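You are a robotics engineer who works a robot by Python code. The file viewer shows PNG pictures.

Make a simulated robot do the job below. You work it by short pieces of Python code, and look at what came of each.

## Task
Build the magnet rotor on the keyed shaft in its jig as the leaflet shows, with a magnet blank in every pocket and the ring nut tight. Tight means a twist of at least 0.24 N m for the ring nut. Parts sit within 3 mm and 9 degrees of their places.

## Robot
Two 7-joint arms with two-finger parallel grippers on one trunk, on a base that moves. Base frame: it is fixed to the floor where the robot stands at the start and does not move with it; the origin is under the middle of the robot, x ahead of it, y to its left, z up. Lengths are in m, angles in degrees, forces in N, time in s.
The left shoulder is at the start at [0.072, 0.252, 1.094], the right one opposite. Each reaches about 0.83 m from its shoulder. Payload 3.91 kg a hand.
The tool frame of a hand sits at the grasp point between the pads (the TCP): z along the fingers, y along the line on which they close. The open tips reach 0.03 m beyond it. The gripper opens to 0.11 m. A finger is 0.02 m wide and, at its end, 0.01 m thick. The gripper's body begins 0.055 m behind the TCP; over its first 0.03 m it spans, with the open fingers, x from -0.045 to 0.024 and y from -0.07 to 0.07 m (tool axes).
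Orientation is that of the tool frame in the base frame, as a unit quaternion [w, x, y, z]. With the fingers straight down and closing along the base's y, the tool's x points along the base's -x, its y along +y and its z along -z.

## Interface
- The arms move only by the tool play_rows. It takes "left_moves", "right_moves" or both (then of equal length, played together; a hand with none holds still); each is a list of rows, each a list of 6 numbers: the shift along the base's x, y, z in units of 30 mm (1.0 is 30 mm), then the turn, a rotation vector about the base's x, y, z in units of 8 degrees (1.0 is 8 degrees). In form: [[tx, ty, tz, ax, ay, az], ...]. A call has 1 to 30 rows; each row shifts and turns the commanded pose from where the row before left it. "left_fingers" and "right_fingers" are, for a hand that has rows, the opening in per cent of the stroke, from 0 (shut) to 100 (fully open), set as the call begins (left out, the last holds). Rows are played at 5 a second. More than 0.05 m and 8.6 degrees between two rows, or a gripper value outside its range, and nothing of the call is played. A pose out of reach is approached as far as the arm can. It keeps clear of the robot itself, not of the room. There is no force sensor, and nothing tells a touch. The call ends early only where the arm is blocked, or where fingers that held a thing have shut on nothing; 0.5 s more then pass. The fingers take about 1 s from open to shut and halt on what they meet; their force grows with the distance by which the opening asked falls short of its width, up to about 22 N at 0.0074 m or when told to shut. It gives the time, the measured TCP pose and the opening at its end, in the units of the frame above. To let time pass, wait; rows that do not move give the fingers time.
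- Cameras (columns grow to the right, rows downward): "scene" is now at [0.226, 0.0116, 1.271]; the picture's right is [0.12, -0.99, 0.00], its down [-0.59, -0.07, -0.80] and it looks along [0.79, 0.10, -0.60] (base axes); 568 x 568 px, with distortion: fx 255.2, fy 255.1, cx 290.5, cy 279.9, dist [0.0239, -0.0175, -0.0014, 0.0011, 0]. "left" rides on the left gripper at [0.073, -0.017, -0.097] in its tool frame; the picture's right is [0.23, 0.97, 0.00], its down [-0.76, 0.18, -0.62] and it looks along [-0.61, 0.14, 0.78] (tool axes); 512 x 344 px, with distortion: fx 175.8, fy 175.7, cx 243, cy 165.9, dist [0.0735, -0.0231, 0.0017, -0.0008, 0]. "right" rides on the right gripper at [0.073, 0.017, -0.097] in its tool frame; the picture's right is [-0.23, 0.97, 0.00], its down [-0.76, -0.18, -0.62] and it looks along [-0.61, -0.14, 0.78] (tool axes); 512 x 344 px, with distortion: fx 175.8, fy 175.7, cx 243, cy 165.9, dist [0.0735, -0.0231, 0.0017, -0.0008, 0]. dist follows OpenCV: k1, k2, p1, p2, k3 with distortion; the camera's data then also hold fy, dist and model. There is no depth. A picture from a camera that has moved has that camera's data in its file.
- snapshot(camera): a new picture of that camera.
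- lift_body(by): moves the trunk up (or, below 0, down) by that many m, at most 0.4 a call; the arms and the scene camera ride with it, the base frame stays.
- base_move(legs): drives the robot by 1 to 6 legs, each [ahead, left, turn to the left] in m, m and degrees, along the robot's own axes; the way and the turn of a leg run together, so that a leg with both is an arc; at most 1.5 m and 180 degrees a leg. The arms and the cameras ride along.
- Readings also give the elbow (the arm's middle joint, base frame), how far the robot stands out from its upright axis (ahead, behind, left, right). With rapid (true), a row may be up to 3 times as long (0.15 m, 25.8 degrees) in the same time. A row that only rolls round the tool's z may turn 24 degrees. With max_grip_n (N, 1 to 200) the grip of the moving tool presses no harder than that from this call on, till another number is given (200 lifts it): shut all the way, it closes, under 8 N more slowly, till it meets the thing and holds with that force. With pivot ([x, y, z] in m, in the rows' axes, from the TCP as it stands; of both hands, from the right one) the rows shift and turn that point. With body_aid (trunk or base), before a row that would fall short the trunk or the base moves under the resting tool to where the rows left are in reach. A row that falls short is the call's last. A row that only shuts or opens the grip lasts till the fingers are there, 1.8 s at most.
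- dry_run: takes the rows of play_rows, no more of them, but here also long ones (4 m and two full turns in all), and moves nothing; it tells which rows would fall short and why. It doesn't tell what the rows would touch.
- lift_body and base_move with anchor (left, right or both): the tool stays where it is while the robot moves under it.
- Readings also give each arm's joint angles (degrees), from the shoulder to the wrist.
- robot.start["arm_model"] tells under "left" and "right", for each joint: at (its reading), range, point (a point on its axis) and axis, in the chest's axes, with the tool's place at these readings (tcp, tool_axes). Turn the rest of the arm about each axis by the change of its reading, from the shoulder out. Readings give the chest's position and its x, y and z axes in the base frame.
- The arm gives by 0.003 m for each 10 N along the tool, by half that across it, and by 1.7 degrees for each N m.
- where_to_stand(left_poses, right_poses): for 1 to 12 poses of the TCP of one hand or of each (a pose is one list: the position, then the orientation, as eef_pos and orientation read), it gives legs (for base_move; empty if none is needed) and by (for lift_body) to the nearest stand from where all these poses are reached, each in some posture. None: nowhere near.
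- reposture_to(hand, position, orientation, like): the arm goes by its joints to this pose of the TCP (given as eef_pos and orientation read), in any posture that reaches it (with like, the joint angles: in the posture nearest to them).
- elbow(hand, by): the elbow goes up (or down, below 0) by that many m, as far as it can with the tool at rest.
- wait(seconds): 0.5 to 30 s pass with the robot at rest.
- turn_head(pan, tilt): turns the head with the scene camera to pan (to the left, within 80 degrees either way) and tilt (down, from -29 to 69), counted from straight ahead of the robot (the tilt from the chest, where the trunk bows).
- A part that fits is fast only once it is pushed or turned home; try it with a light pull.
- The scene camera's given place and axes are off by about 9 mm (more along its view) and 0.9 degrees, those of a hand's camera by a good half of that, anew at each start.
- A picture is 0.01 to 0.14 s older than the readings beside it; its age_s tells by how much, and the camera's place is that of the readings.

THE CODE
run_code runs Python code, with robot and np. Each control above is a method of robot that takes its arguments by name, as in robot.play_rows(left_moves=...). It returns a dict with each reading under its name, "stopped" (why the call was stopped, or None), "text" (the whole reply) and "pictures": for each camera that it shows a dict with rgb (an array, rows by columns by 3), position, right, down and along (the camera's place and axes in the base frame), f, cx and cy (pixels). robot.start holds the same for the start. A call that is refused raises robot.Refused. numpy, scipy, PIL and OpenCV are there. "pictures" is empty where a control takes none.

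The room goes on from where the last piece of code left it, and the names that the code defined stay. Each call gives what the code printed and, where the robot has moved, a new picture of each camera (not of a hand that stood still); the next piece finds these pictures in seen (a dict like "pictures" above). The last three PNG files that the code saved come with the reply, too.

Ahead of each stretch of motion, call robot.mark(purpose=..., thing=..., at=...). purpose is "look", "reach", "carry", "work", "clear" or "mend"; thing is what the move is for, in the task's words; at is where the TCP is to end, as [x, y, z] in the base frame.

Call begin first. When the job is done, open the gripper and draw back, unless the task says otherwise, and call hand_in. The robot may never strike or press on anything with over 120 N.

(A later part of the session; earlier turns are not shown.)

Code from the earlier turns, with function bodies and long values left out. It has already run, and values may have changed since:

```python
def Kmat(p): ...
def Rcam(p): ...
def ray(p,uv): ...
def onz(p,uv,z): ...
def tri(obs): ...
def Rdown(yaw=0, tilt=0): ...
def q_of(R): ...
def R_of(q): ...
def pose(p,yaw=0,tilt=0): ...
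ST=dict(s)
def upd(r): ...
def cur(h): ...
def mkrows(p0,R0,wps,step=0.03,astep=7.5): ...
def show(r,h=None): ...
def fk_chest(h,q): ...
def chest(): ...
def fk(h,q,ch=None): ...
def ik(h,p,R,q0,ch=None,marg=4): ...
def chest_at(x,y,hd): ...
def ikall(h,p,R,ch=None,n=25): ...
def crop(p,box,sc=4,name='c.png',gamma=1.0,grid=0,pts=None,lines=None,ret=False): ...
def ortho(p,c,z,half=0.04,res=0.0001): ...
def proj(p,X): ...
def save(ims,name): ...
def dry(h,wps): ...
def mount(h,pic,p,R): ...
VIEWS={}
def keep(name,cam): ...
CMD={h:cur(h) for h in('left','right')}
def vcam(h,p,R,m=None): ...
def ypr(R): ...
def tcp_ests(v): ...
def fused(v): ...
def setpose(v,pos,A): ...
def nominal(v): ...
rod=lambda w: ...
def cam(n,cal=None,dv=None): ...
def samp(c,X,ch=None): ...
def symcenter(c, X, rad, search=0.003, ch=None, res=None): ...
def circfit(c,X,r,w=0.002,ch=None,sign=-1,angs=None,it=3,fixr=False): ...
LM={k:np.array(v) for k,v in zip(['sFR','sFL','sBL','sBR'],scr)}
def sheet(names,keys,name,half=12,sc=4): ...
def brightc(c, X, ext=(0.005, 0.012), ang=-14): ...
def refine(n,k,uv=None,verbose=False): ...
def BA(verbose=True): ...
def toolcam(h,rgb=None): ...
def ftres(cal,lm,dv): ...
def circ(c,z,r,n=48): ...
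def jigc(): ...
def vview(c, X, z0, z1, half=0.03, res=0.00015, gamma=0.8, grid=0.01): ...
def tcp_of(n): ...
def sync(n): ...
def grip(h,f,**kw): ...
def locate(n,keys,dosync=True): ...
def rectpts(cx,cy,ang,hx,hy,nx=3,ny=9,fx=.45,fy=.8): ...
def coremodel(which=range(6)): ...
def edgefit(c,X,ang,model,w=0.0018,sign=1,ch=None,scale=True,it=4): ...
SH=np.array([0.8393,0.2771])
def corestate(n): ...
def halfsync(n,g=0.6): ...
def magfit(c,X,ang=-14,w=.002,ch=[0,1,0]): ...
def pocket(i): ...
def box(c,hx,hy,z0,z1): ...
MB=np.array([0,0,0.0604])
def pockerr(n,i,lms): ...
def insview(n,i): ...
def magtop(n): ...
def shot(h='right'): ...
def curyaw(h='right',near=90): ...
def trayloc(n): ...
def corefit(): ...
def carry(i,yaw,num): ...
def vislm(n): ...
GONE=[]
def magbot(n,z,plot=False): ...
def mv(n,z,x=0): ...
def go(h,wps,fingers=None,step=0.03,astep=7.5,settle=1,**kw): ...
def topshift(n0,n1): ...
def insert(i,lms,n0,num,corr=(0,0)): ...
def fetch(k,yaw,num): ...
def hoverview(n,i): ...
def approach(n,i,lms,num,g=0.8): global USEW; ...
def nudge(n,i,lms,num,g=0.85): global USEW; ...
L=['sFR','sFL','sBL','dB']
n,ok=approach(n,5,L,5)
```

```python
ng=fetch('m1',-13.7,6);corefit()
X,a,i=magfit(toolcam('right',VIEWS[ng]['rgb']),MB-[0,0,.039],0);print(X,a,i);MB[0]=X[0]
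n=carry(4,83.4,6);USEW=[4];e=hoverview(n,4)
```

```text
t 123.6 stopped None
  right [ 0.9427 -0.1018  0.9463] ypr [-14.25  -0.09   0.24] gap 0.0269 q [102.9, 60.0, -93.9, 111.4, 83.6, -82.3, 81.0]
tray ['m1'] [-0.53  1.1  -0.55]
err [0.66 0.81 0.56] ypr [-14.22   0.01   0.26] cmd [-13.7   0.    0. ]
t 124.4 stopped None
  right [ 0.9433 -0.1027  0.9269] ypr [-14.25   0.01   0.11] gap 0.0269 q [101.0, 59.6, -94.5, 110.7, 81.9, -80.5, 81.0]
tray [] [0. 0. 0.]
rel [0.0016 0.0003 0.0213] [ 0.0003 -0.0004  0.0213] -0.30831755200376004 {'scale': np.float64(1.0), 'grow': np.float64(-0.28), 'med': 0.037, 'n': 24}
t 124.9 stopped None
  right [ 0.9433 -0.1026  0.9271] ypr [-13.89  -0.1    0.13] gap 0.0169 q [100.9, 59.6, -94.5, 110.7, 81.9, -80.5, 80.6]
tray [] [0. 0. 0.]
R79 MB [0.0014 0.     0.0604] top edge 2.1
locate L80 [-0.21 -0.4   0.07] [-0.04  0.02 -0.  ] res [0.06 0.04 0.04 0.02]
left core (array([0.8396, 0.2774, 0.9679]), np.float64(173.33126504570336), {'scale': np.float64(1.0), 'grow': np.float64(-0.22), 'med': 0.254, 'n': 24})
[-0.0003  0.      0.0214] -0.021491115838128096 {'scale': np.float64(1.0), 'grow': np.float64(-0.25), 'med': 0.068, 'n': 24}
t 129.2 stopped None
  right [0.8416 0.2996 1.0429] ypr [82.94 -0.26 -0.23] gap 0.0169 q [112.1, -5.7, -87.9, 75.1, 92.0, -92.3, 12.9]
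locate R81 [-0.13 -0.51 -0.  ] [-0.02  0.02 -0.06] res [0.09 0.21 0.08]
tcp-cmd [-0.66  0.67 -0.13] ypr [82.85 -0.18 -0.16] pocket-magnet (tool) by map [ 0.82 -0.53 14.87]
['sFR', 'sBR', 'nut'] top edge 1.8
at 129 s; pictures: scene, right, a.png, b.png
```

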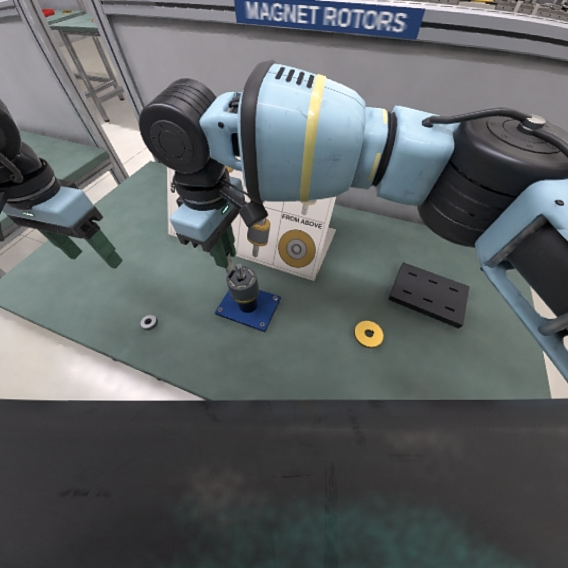

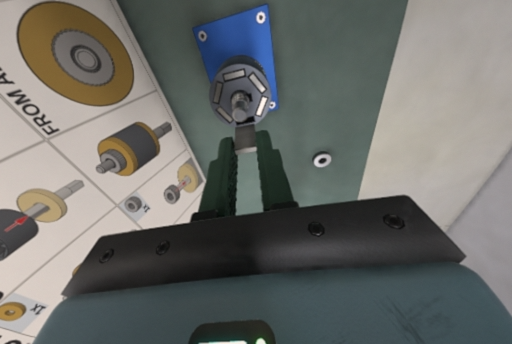

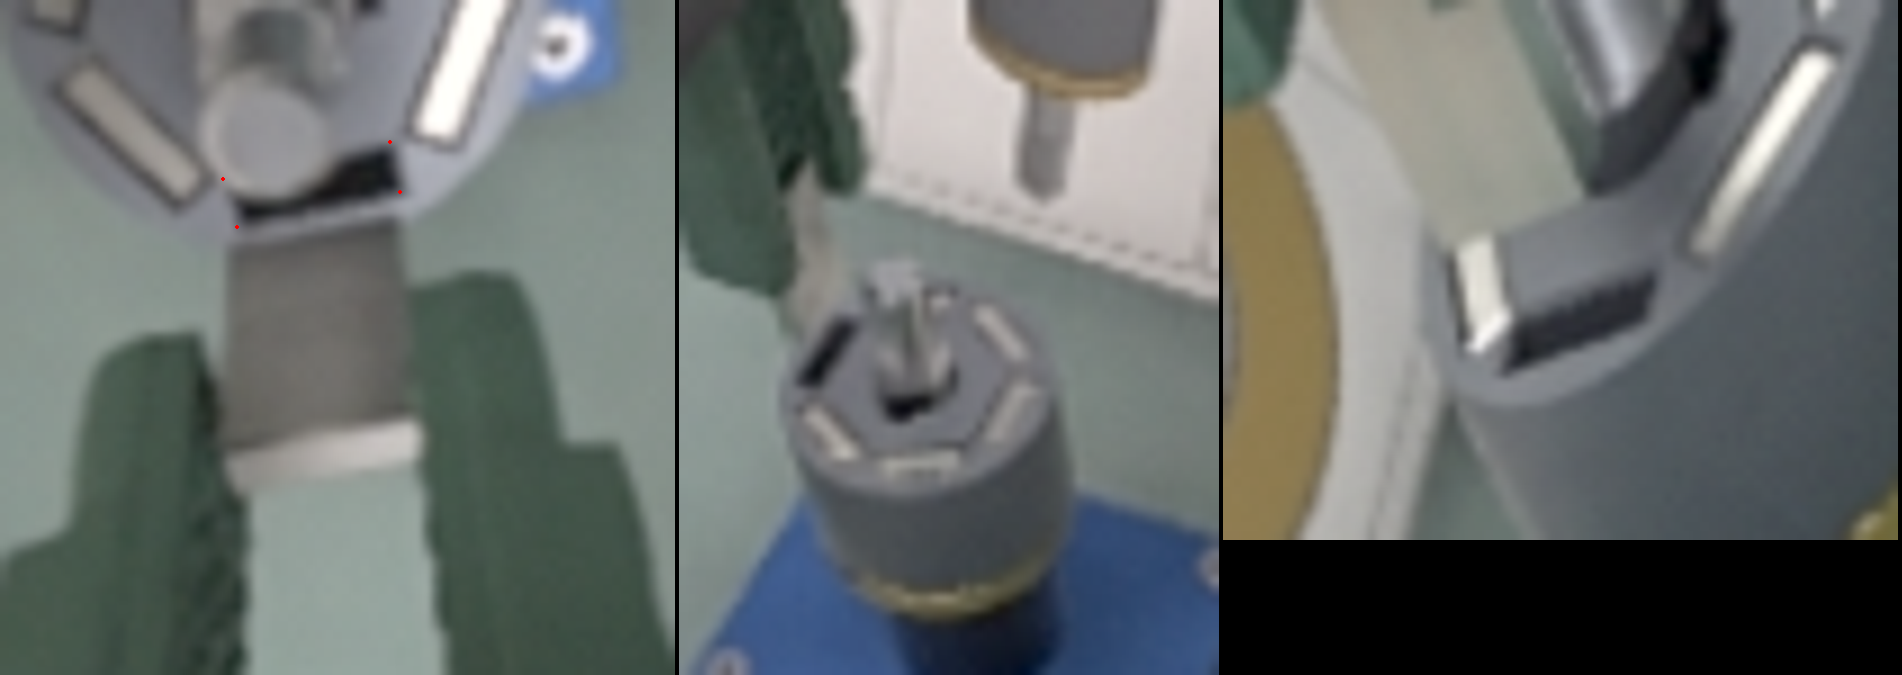

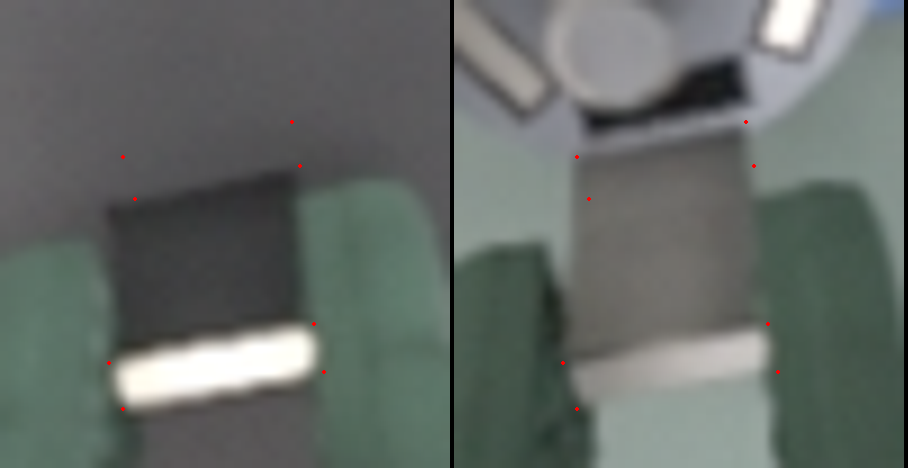

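```python
CC=np.array([0.8395,0.2776])
L=['sFR','sFL','sBR','nut']
n,ok=approach(n,4,L,6);print(ok)
```

```text
locate R81 [-0.18 -0.5  -0.01] [-0.03  0.02 -0.05] res [0.15 0.21 0.19 0.13]
tcp-cmd [-0.73  0.68 -0.14] ypr [82.86 -0.18 -0.16] pocket-magnet (tool) by map [ 0.65 -0.38 14.86]
t 130.0 stopped None
  right [0.8427 0.2989 1.0309] ypr [82.78 -0.33 -0.14] gap 0.0169 q [110.9, -5.6, -88.6, 75.4, 91.1, -91.4, 12.9]
locate R82 [-0.18 -1.06  0.34] [-0.05  0.03 -0.06] res [0.05 1.95 0.31 0.12]
tcp-cmd [-0.34  0.03  0.62] ypr [82.77 -0.2  -0.1 ] pocket-magnet (tool) by map [-0.45  0.34  3.46]
t 131.3 stopped None
  right [0.8429 0.2992 1.0227] ypr [82.78 -0.33 -0.14] gap 0.0169 q [110.1, -5.6, -89.1, 75.4, 90.5, -90.9, 13.0]
locate R83 [-0.31 -0.75  1.12] [ 0.02  0.05 -0.04] res [0.09 2.18 0.16 0.24]
tcp-cmd [0.11 0.14 0.78] ypr [82.77 -0.23 -0.02] pocket-magnet (tool) by map [ 0.14  0.38 -4.34]
top 1.8 1.9
t 132.6 stopped None
  right [0.8422 0.2985 0.9998] ypr [82.87 -0.09 -0.08] gap 0.0169 q [108.7, -5.7, -91.4, 75.3, 89.6, -88.5, 12.9]
locate R84 [-0.7  -0.19  0.46] [ 0.05  0.07 -0.03] res [0.04 0.05 0.12 0.21]
tcp-cmd [-0.2   0.29  1.94] ypr [82.84 -0.13 -0.04] pocket-magnet (tool) by map [  0.02  -0.14 -27.33]
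top 1.8 1.6
t 133.2 stopped None
  right [0.8421 0.2984 0.9998] ypr [83.35 -0.09 -0.08] gap 0.027 q [108.7, -5.7, -91.4, 75.3, 89.6, -88.5, 12.4]
True
at 133 s; pictures: scene, right, b.png, a.png
```

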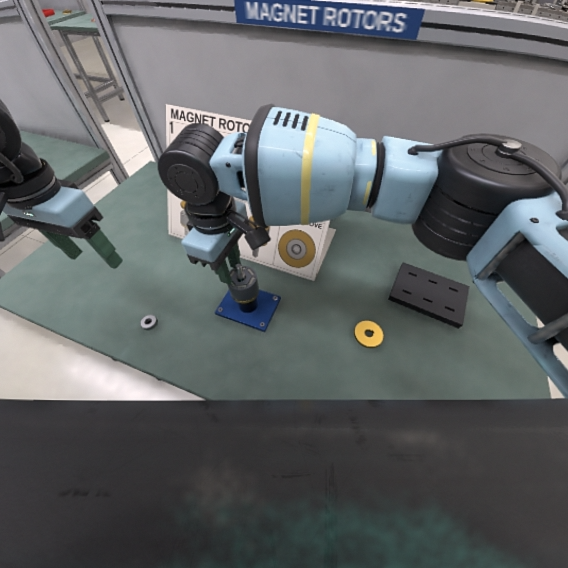

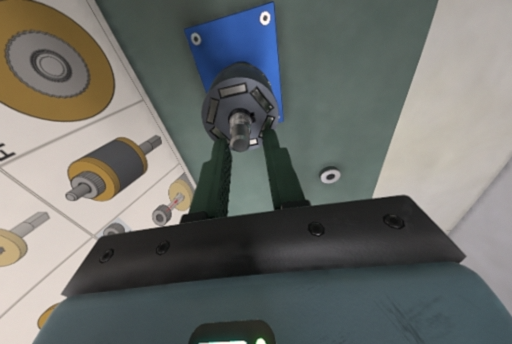

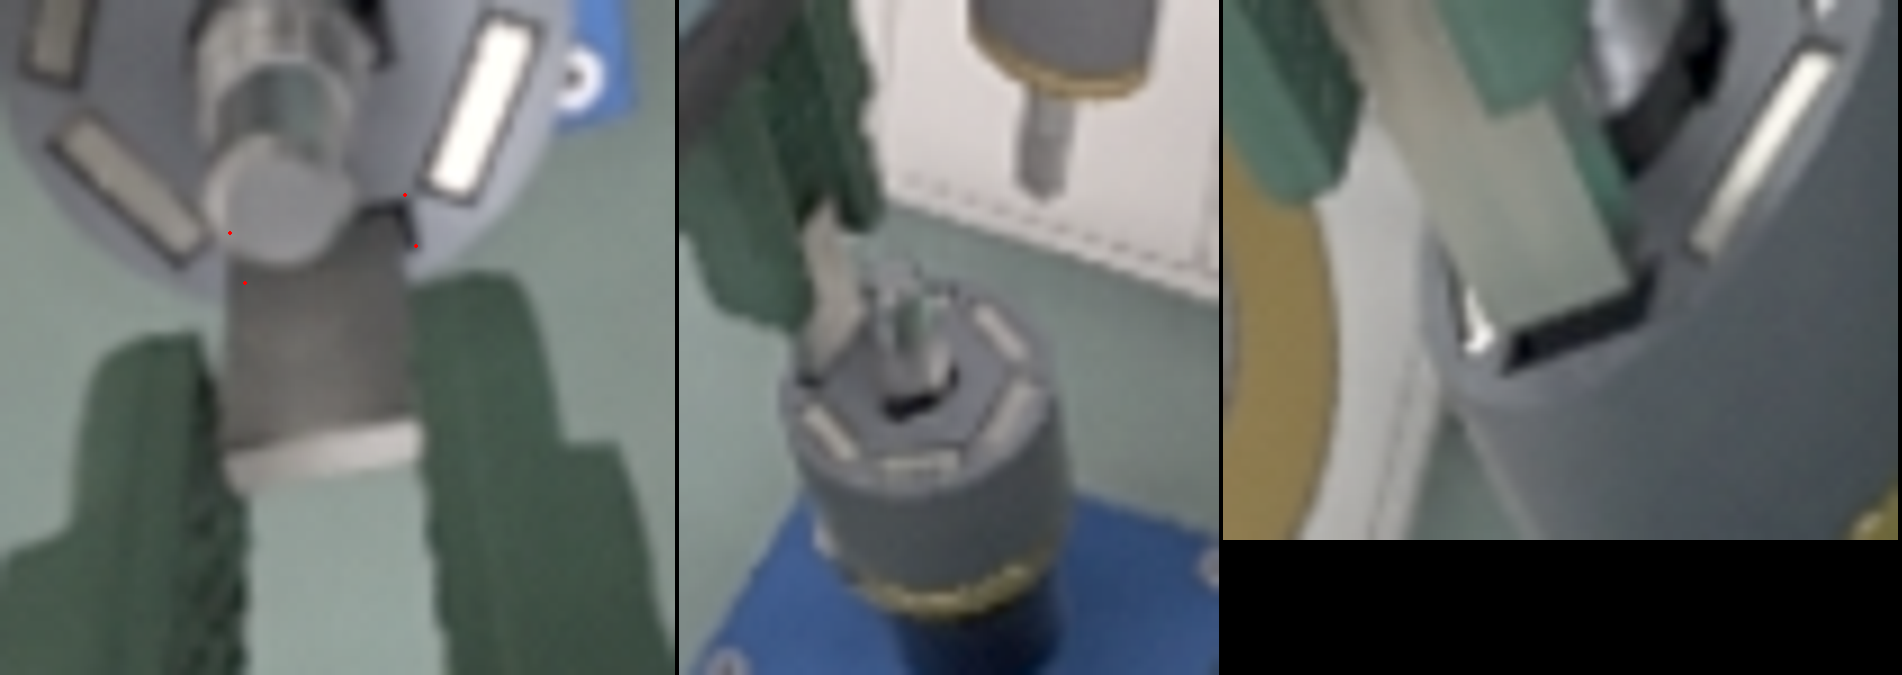

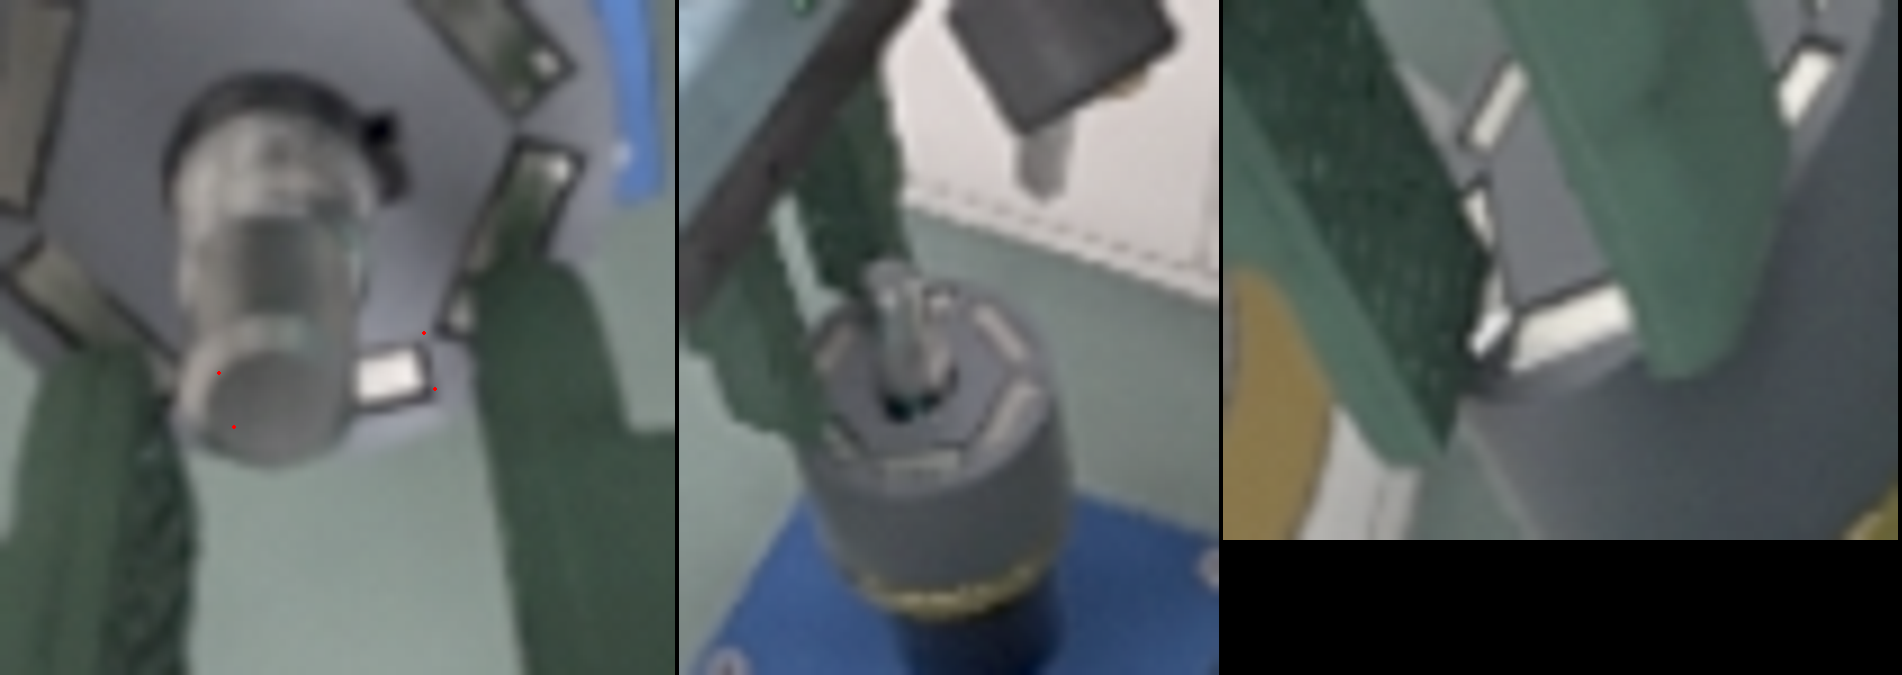

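```python
d=LM['dB'];p0=CMD['right'][0]
w=[((p0[0],p0[1],1.042),None,0.022),((p0[0],p0[1]-0.03,1.053),Rdown(85),0.035),((d[0],0.2,1.04),Rdown(92),0.04),((d[0],d[1]+0.015,0.94),Rdown(115),0.04),((d[0],d[1],0.903),None,0.016)]
dry('right',w+[((d[0],d[1],0.89),None),((0.835,0.2,1.05),Rdown(10)),((*SH,1.05),Rdown(-15)),((*SH,1.0),None)])
robot.mark(purpose='reach',thing='second end disc',at=[d[0],d[1],0.891])
r=go('right',w,fingers=68,settle=2)
n=shot();halfsync(n,0.8)
X,rr,e,E=circfit(cam(n),d,0.029,0.003,ch=[1,0,-1]);print(X,rr,e,d)
keep('Sx','scene');keep('Lx','left')
save([ortho(cam(n),X,X[2],res=.0001),crop(VIEWS['Sx'],(215,250,275,315),9,ret=True,gamma=.7),crop(VIEWS['Lx'],(0,85,60,160),9,ret=True,gamma=.7)],'a.png')
```

```text
21 every row is in reach
t 136.4 stopped None
  right [0.8365 0.0131 0.9011] ypr [114.75   0.25  -0.03] gap 0.0745 q [99.2, 43.4, -99.5, 123.3, 74.7, -80.7, -18.1]
err [-0.73  0.25 -0.38] ypr [114.73   0.26   0.02] cmd [115.   0.   0.]
[0.8371 0.0135 0.8665] 0.02913963302707175 0.11702690553449038 [0.8375 0.013  0.8665]
at 136 s; pictures: scene, right, a.png
```

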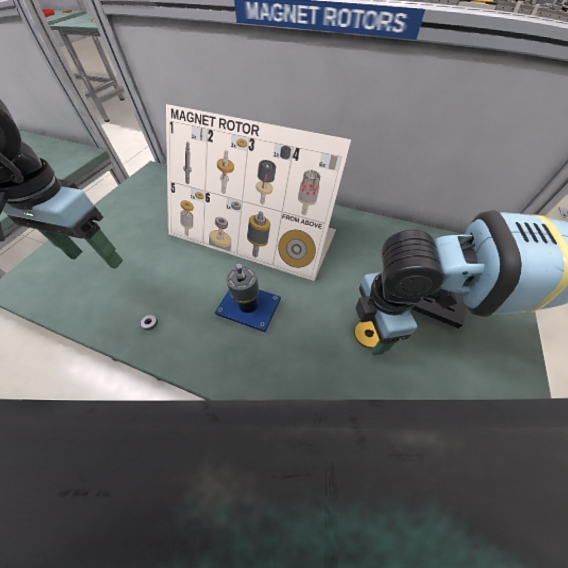

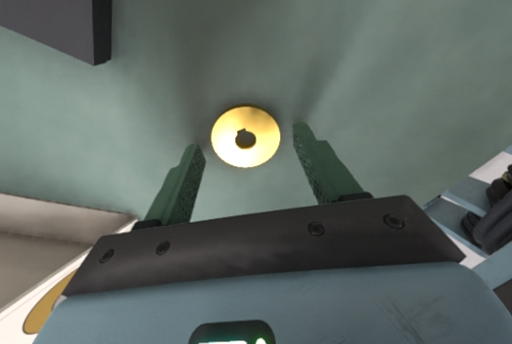

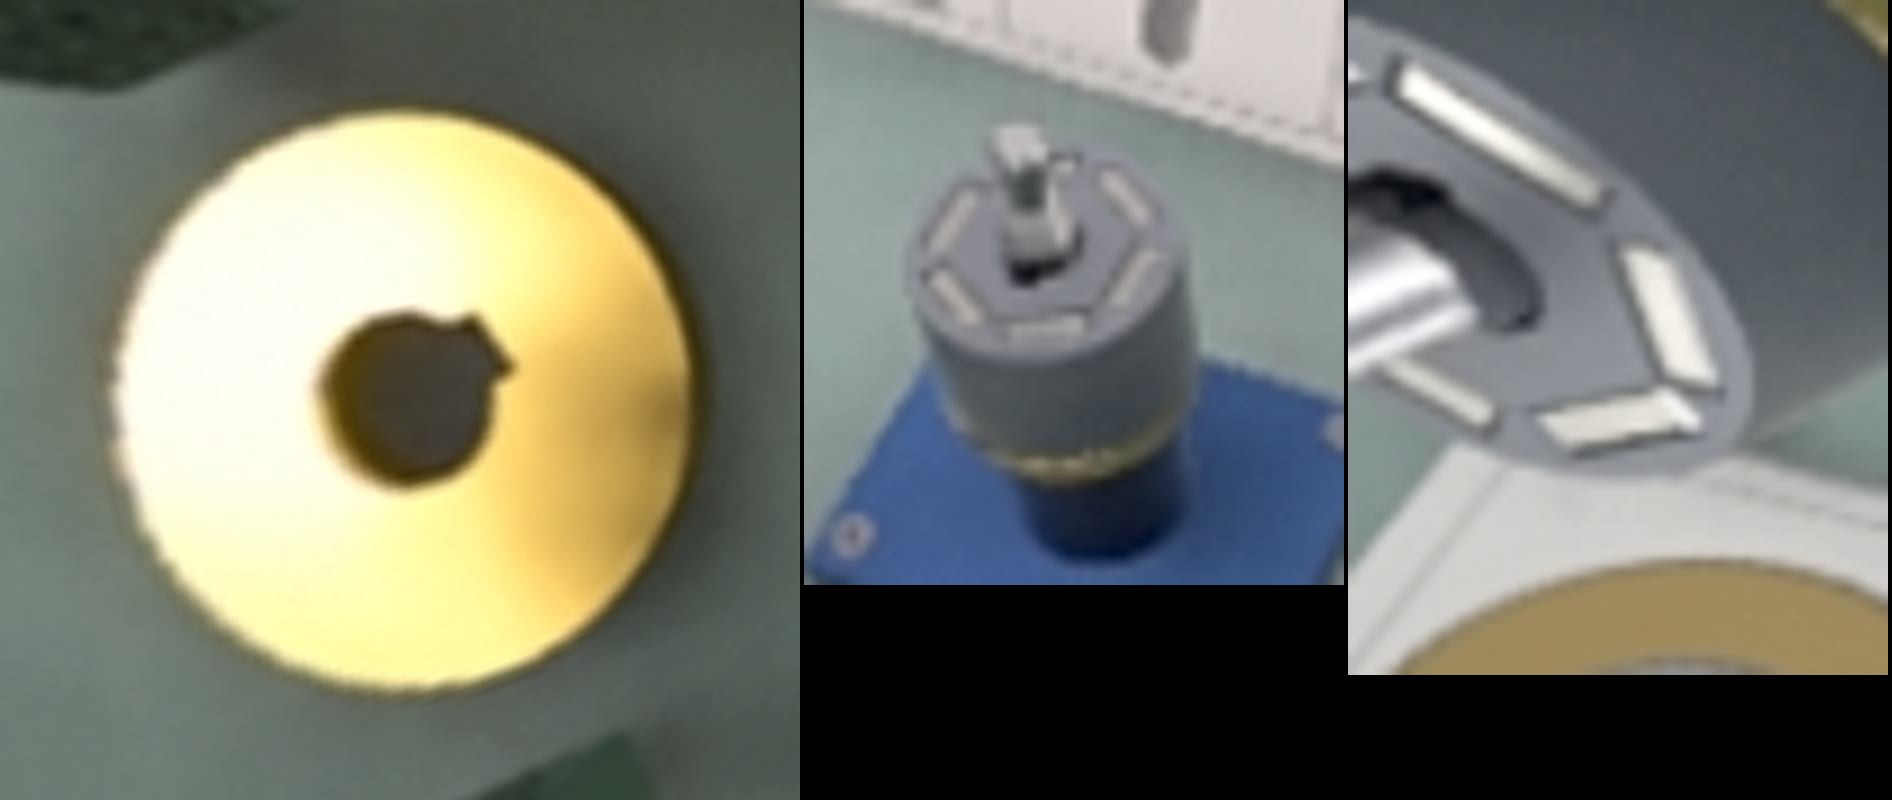

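```python
r=go('right',[((0.8373,0.0131,0.8915),None,0.006)],settle=0)
grip('right',0);assert 0.056<ST['right_finger_gap']<0.059
ng=shot();p,R=tcp_of(ng);zt=p[2]-0.8666;print(p,ypr(R),zt)
tc=toolcam('right',VIEWS[ng]['rgb']);Xd,rr,e,E=circfit(tc,(0,0,zt),0.029,0.002,ch=[1,0,-.3]);print(Xd,rr,e)
GONE.append('dB');SH=CC.copy()
robot.mark(purpose='carry',thing='second end disc',at=[*SH,1.001])
p0=CMD['right'][0]
r=go('right',[(p0+[0,0.005,0.035],Rdown(110),0.02),((0.838,0.19,1.05),Rdown(12)),((*SH,1.05),Rdown(-14.3),0.022)],astep=8.3)
n=shot();locate(n,['sFR','sFL','nut'],False);p,R=tcp_of(n);print(p-CMD['right'][0],ypr(R))
tc=toolcam('right',VIEWS[n]['rgb']);Xd,rr,e,E=circfit(tc,(0,0,zt),0.029,0.002,ch=[1,0,-.3]);print(Xd,rr,e)
save([crop(cam(n),(180,40,310,180),6,ret=True,gamma=.7,pts=proj(cam(n),[LM[k] for k in['sFR','sFL','sBL','sBR','top']])),(255*(ortho(tc,(0,0),zt)/255)**.7)],'a.png')
```

```text
t 137.2 stopped None
  right [0.8387 0.0136 0.8911] ypr [114.75   0.25  -0.03] gap 0.0745 q [97.9, 43.0, -100.1, 122.1, 73.3, -79.9, -18.4]
t 138.3 stopped None
  right [0.8387 0.0134 0.892 ] ypr [114.65   0.12   0.19] gap 0.057 q [98.0, 43.2, -100.0, 122.3, 73.4, -79.8, -18.6]
[0.8385 0.0133 0.8927] [114.6908   0.0998   0.1519] 0.026070639183642608
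[-0.0009  0.      0.0261] 0.028912035416207498 0.06806670985940767
t 142.5 stopped None
  right [0.841  0.2763 1.048 ] ypr [-14.7    0.1   -0.13] gap 0.057 q [111.3, -1.8, -86.2, 80.7, 91.6, -94.1, 112.2]
numpy/_core/fromnumeric.py:3860: RuntimeWarning: Mean of empty slice.
  return _methods._mean(a, axis=axis, dtype=dtype,
numpy/_core/_methods.py:144: RuntimeWarning: invalid value encountered in scalar divide
  ret = ret.dtype.type(ret / rcount)
locate R88 [-0.38  0.39 -0.73] [ 0.01  0.03 -0.1 ] res [0.08 0.23 0.22]
[ 0.0012 -0.0006 -0.0022] [-14.7824   0.1255  -0.1489]
[-0.0009  0.0001  0.0261] 0.028742972796773326 0.07026084310234743
at 142 s; pictures: scene, right, a.png
```

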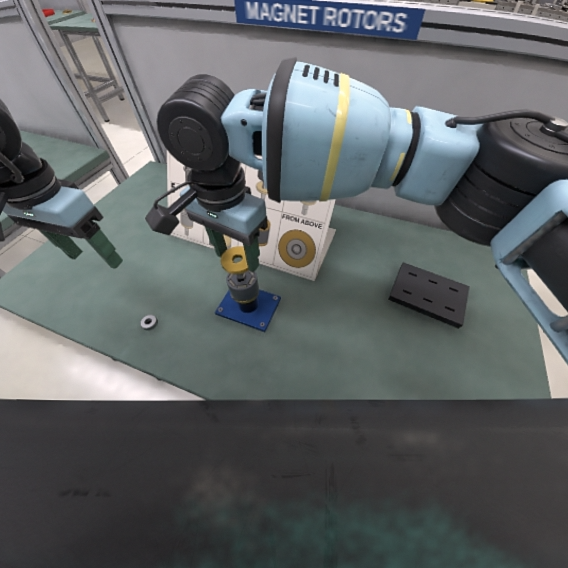

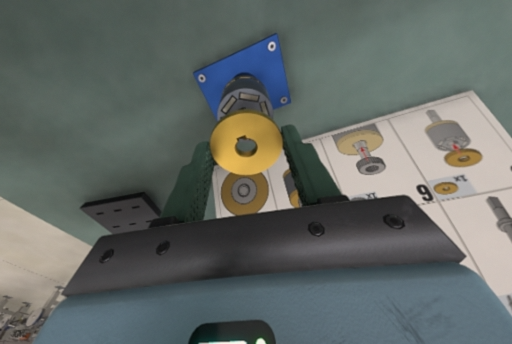

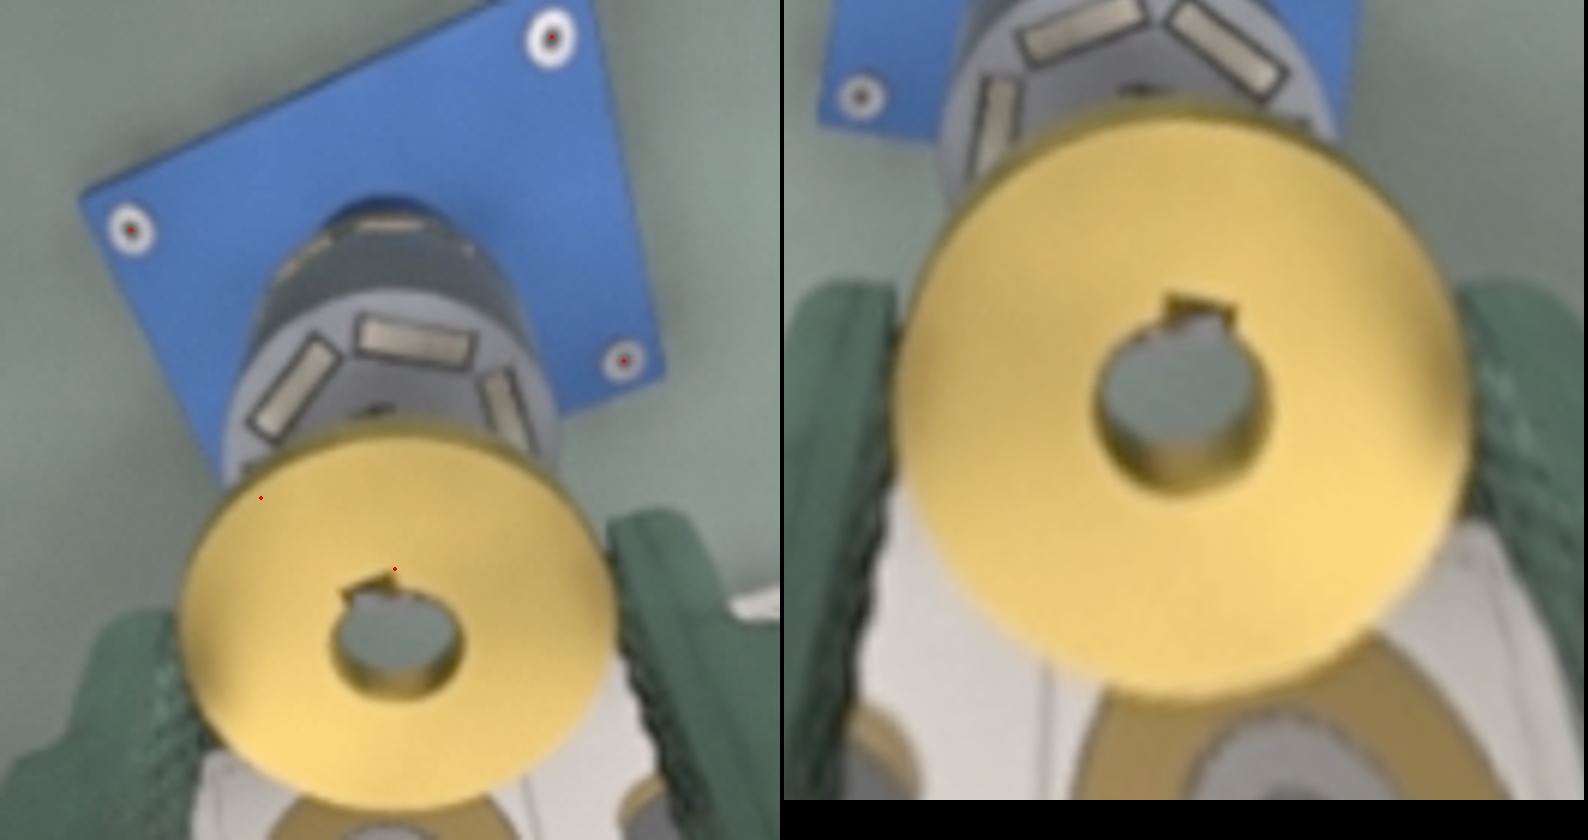

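```python
def discstate():
    n=shot();locate(n,['sFR','sFL','sBL'],False);p,R=tcp_of(n);tc=toolcam('right',VIEWS[n]['rgb']);X,rr,e,E=circfit(tc,(0,0,zt),0.029,0.002,ch=[1,0,-.3])
    w=p+R.apply(X);print(n,'tcp-cmd',((p-CMD['right'][0])*1000).round(2),ypr(R).round(2),'inhand',X,round(rr*1000,2),'world',w);return n,w
w=p+R.apply(Xd);e=np.r_[SH,0.995]-w
p0=CMD['right'][0]
r=go('right',[(p0+e*[.8,.8,0]+[0,0,-0.006],Rdown(-15.7),0.01),(p0+e*[.8,.8,1],None,0.008)])
n,w=discstate();e=np.r_[SH,0.9759]-w
if np.linalg.norm(e[:2])<0.0015:
    p0=CMD['right'][0]
    r=go('right',[(p0+e*[.8,.8,0]+[0,0,-0.003],None,0.004),(p0+e*[.8,.8,1]+[0,0,-0.002],None,0.0032)])
    n,w=discstate()
nl=shot('left');locate(nl,['sFR','sFL','sBL','nut'],False)
save([crop(cam(n),(190,80,300,190),8,ret=True,gamma=.7),vview(cam(nl),SH.tolist()+[0],.88,1.02,0.045)],'a.png')
```

```text
t 143.6 stopped None
  right [0.8403 0.2786 1.0221] ypr [-15.98   0.08  -0.24] gap 0.057 q [109.0, -2.1, -87.8, 80.6, 89.5, -92.3, 113.5]
locate R89 [-0.33  0.22  0.37] [ 0.01  0.02 -0.  ] res [0.06 0.13 0.11]
R89 tcp-cmd [ 2.    0.74 -0.18] [-16.02   0.09  -0.19] inhand [-0.0009  0.0001  0.0261] 28.76 world [0.8407 0.2788 0.997 ]
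locate L90 [-0.13 -0.6   0.02] [-0.05  0.01  0.  ] res [0.05 0.09 0.03 0.03]
at 144 s; pictures: scene, right, a.png
```

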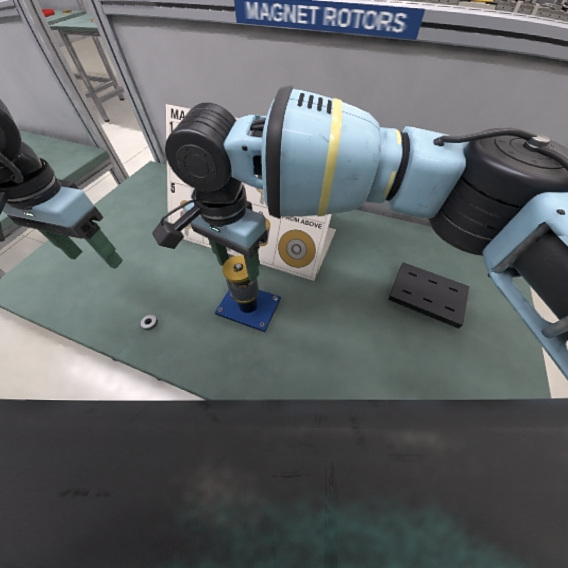

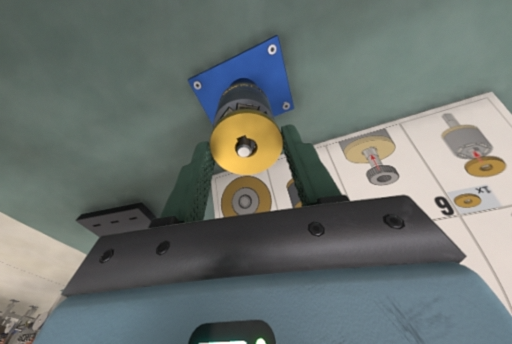

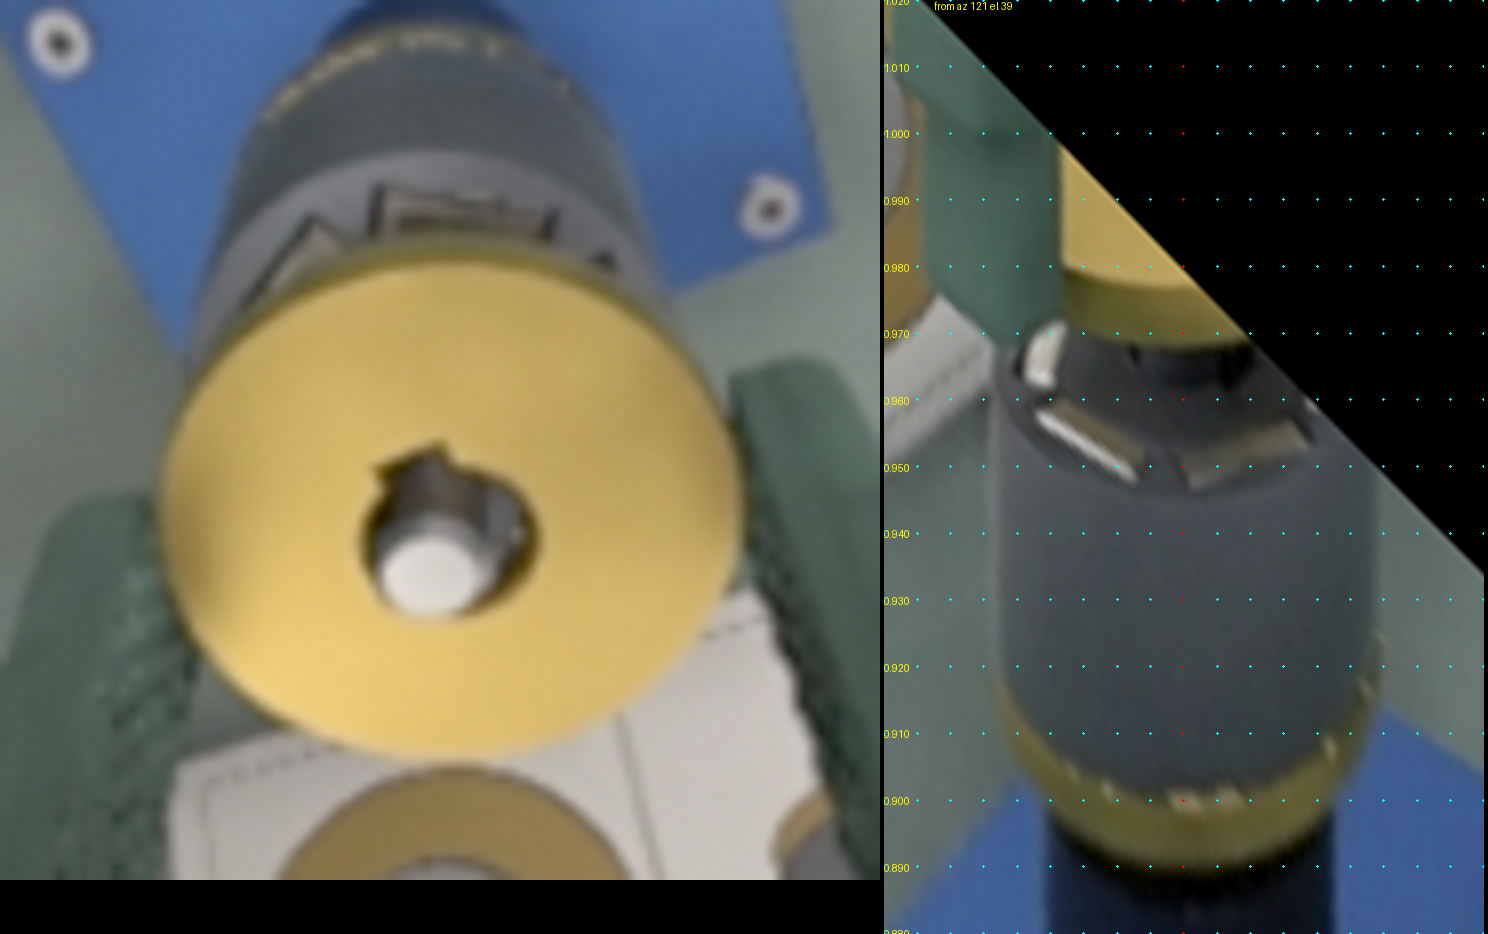

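```python
e=np.r_[0.8397,0.2774,0.9759]-w
p0=CMD['right'][0]
r=go('right',[(p0+e*[.85,.85,0]+[0,0,-0.001],None,0.004),(p0+e*[.85,.85,1]+[0,0,-0.002],None,0.0033)])
n,w=discstate()
nl=shot('left');locate(nl,['sFR','sFL','sBL','nut'],False)
save([crop(cam(n),(190,80,300,190),8,ret=True,gamma=.7),vview(cam(nl),SH.tolist()+[0],.88,1.02,0.045)],'a.png')
```

```text
t 145.5 stopped None
  right [0.8392 0.2788 1.0008] ypr [-15.98   0.11  -0.02] gap 0.057 q [107.0, -1.8, -89.0, 81.2, 87.7, -90.7, 113.9]
locate R91 [-0.83 -0.28  0.02] [-0.03  0.06  0.01] res [0.06 0.11 0.03]
R91 tcp-cmd [1.22 0.65 1.92] [-16.04   0.15  -0.08] inhand [-0.0009  0.0001  0.0261] 28.78 world [0.8391 0.2776 0.976 ]
locate L92 [-0.01 -0.53  0.06] [-0.05  0.    0.01] res [0.05 0.07 0.02 0.03]
at 146 s; pictures: scene, right, a.png
```

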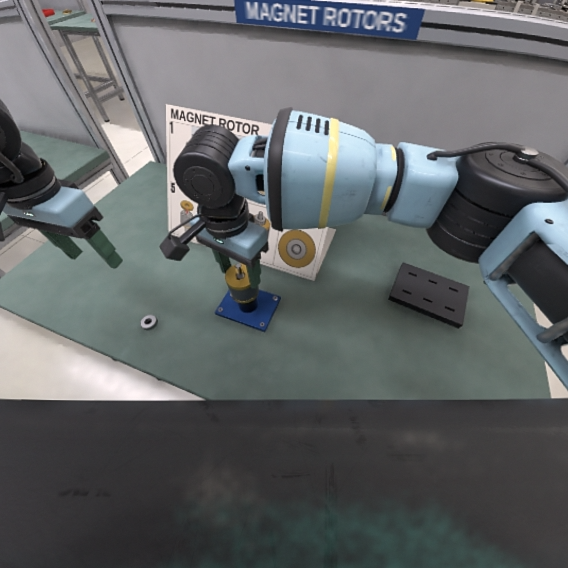

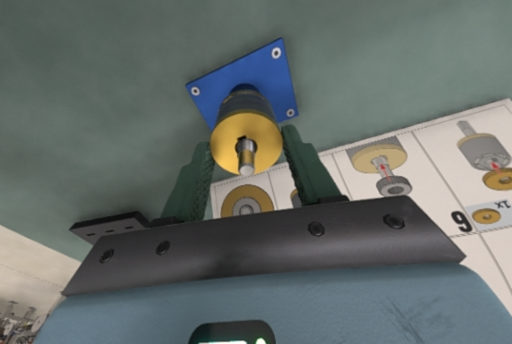

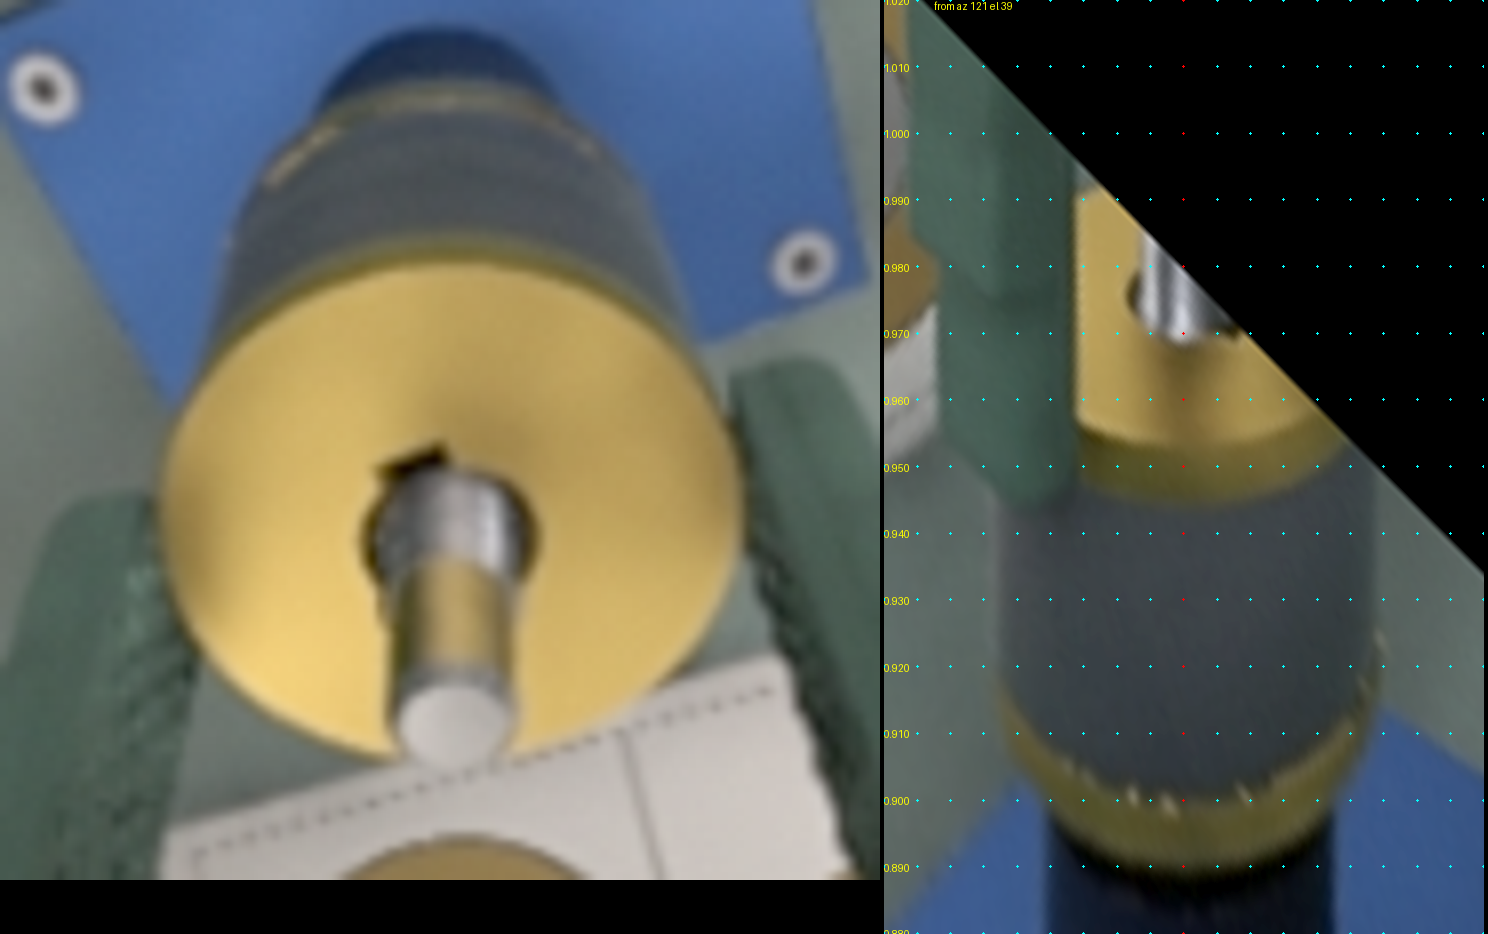

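```python
for P_ in[(0.84,0.06,1.045),(0.84,0.06,1.07),(0.84,0.05,1.03)]:
  for yaw in(0,10,20,30):
    c=vcam('right',P_,Rdown(yaw));print(P_,yaw,proj(c,[(*SH,.93),(*SH,.976),(*SH,1.003)]).round().tolist())
N=LM['nut'];print(N)
dry('left',[((N[0],N[1],0.905),Rdown(130)),((N[0],N[1],0.89),None),((0.76,0.44,0.96),Rdown(160)),((0.82,0.32,1.05),Rdown(260)),((*SH,1.05),Rdown(280)),((*SH,1.015),None),((*SH,1.015),Rdown(120)),((*SH,1.015),Rdown(-45))])
nl=shot('left');save([vview(cam('R84'),N,.835,.895,0.025,res=.0001,grid=.005),ortho(cam('L15'),N,N[2],half=.025)],'a.png')
crop(VIEWS['R72'],(350,10,512,170),6,'b.png')
crop(VIEWS['R44'],(0,0,180,180),6,'c.png')
```

```text
(0.84, 0.06, 1.045) 0 [[459.0, 51.0], [509.0, 61.0], [541.0, 72.0]]
(0.84, 0.06, 1.045) 10 [[440.0, 91.0], [482.0, 106.0], [514.0, 120.0]]
(0.84, 0.06, 1.045) 20 [[417.0, 123.0], [451.0, 142.0], [477.0, 158.0]]
(0.84, 0.06, 1.045) 30 [[394.0, 148.0], [421.0, 170.0], [442.0, 186.0]]
(0.84, 0.06, 1.07) 0 [[438.0, 48.0], [480.0, 55.0], [511.0, 62.0]]
(0.84, 0.06, 1.07) 10 [[422.0, 85.0], [457.0, 97.0], [484.0, 107.0]]
(0.84, 0.06, 1.07) 20 [[403.0, 115.0], [431.0, 131.0], [453.0, 143.0]]
(0.84, 0.06, 1.07) 30 [[383.0, 139.0], [405.0, 157.0], [422.0, 171.0]]
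(0.84, 0.05, 1.03) 0 [[486.0, 51.0], [537.0, 65.0], [554.0, 84.0]]
(0.84, 0.05, 1.03) 10 [[462.0, 95.0], [510.0, 113.0], [543.0, 129.0]]
(0.84, 0.05, 1.03) 20 [[435.0, 129.0], [474.0, 151.0], [504.0, 169.0]]
(0.84, 0.05, 1.03) 30 [[409.0, 156.0], [439.0, 180.0], [463.0, 199.0]]
[0.7459 0.4665 0.8692]
29 left hand would fall short: row 12, 13, 14, 15, 16, 17, 18, 19, 20, 21, 22, 23, 24, 25, 26, 27, 28, 29 (row 12: the arm would meet the other arm; short by 0.005 m and 3.0 degrees; the last pose is in reach with the trunk moved by -0.15 m; with body_aid the robot looks for a place from which the rows are in reach)
at 146 s; pictures: scene, a.png, b.png, c.png
```

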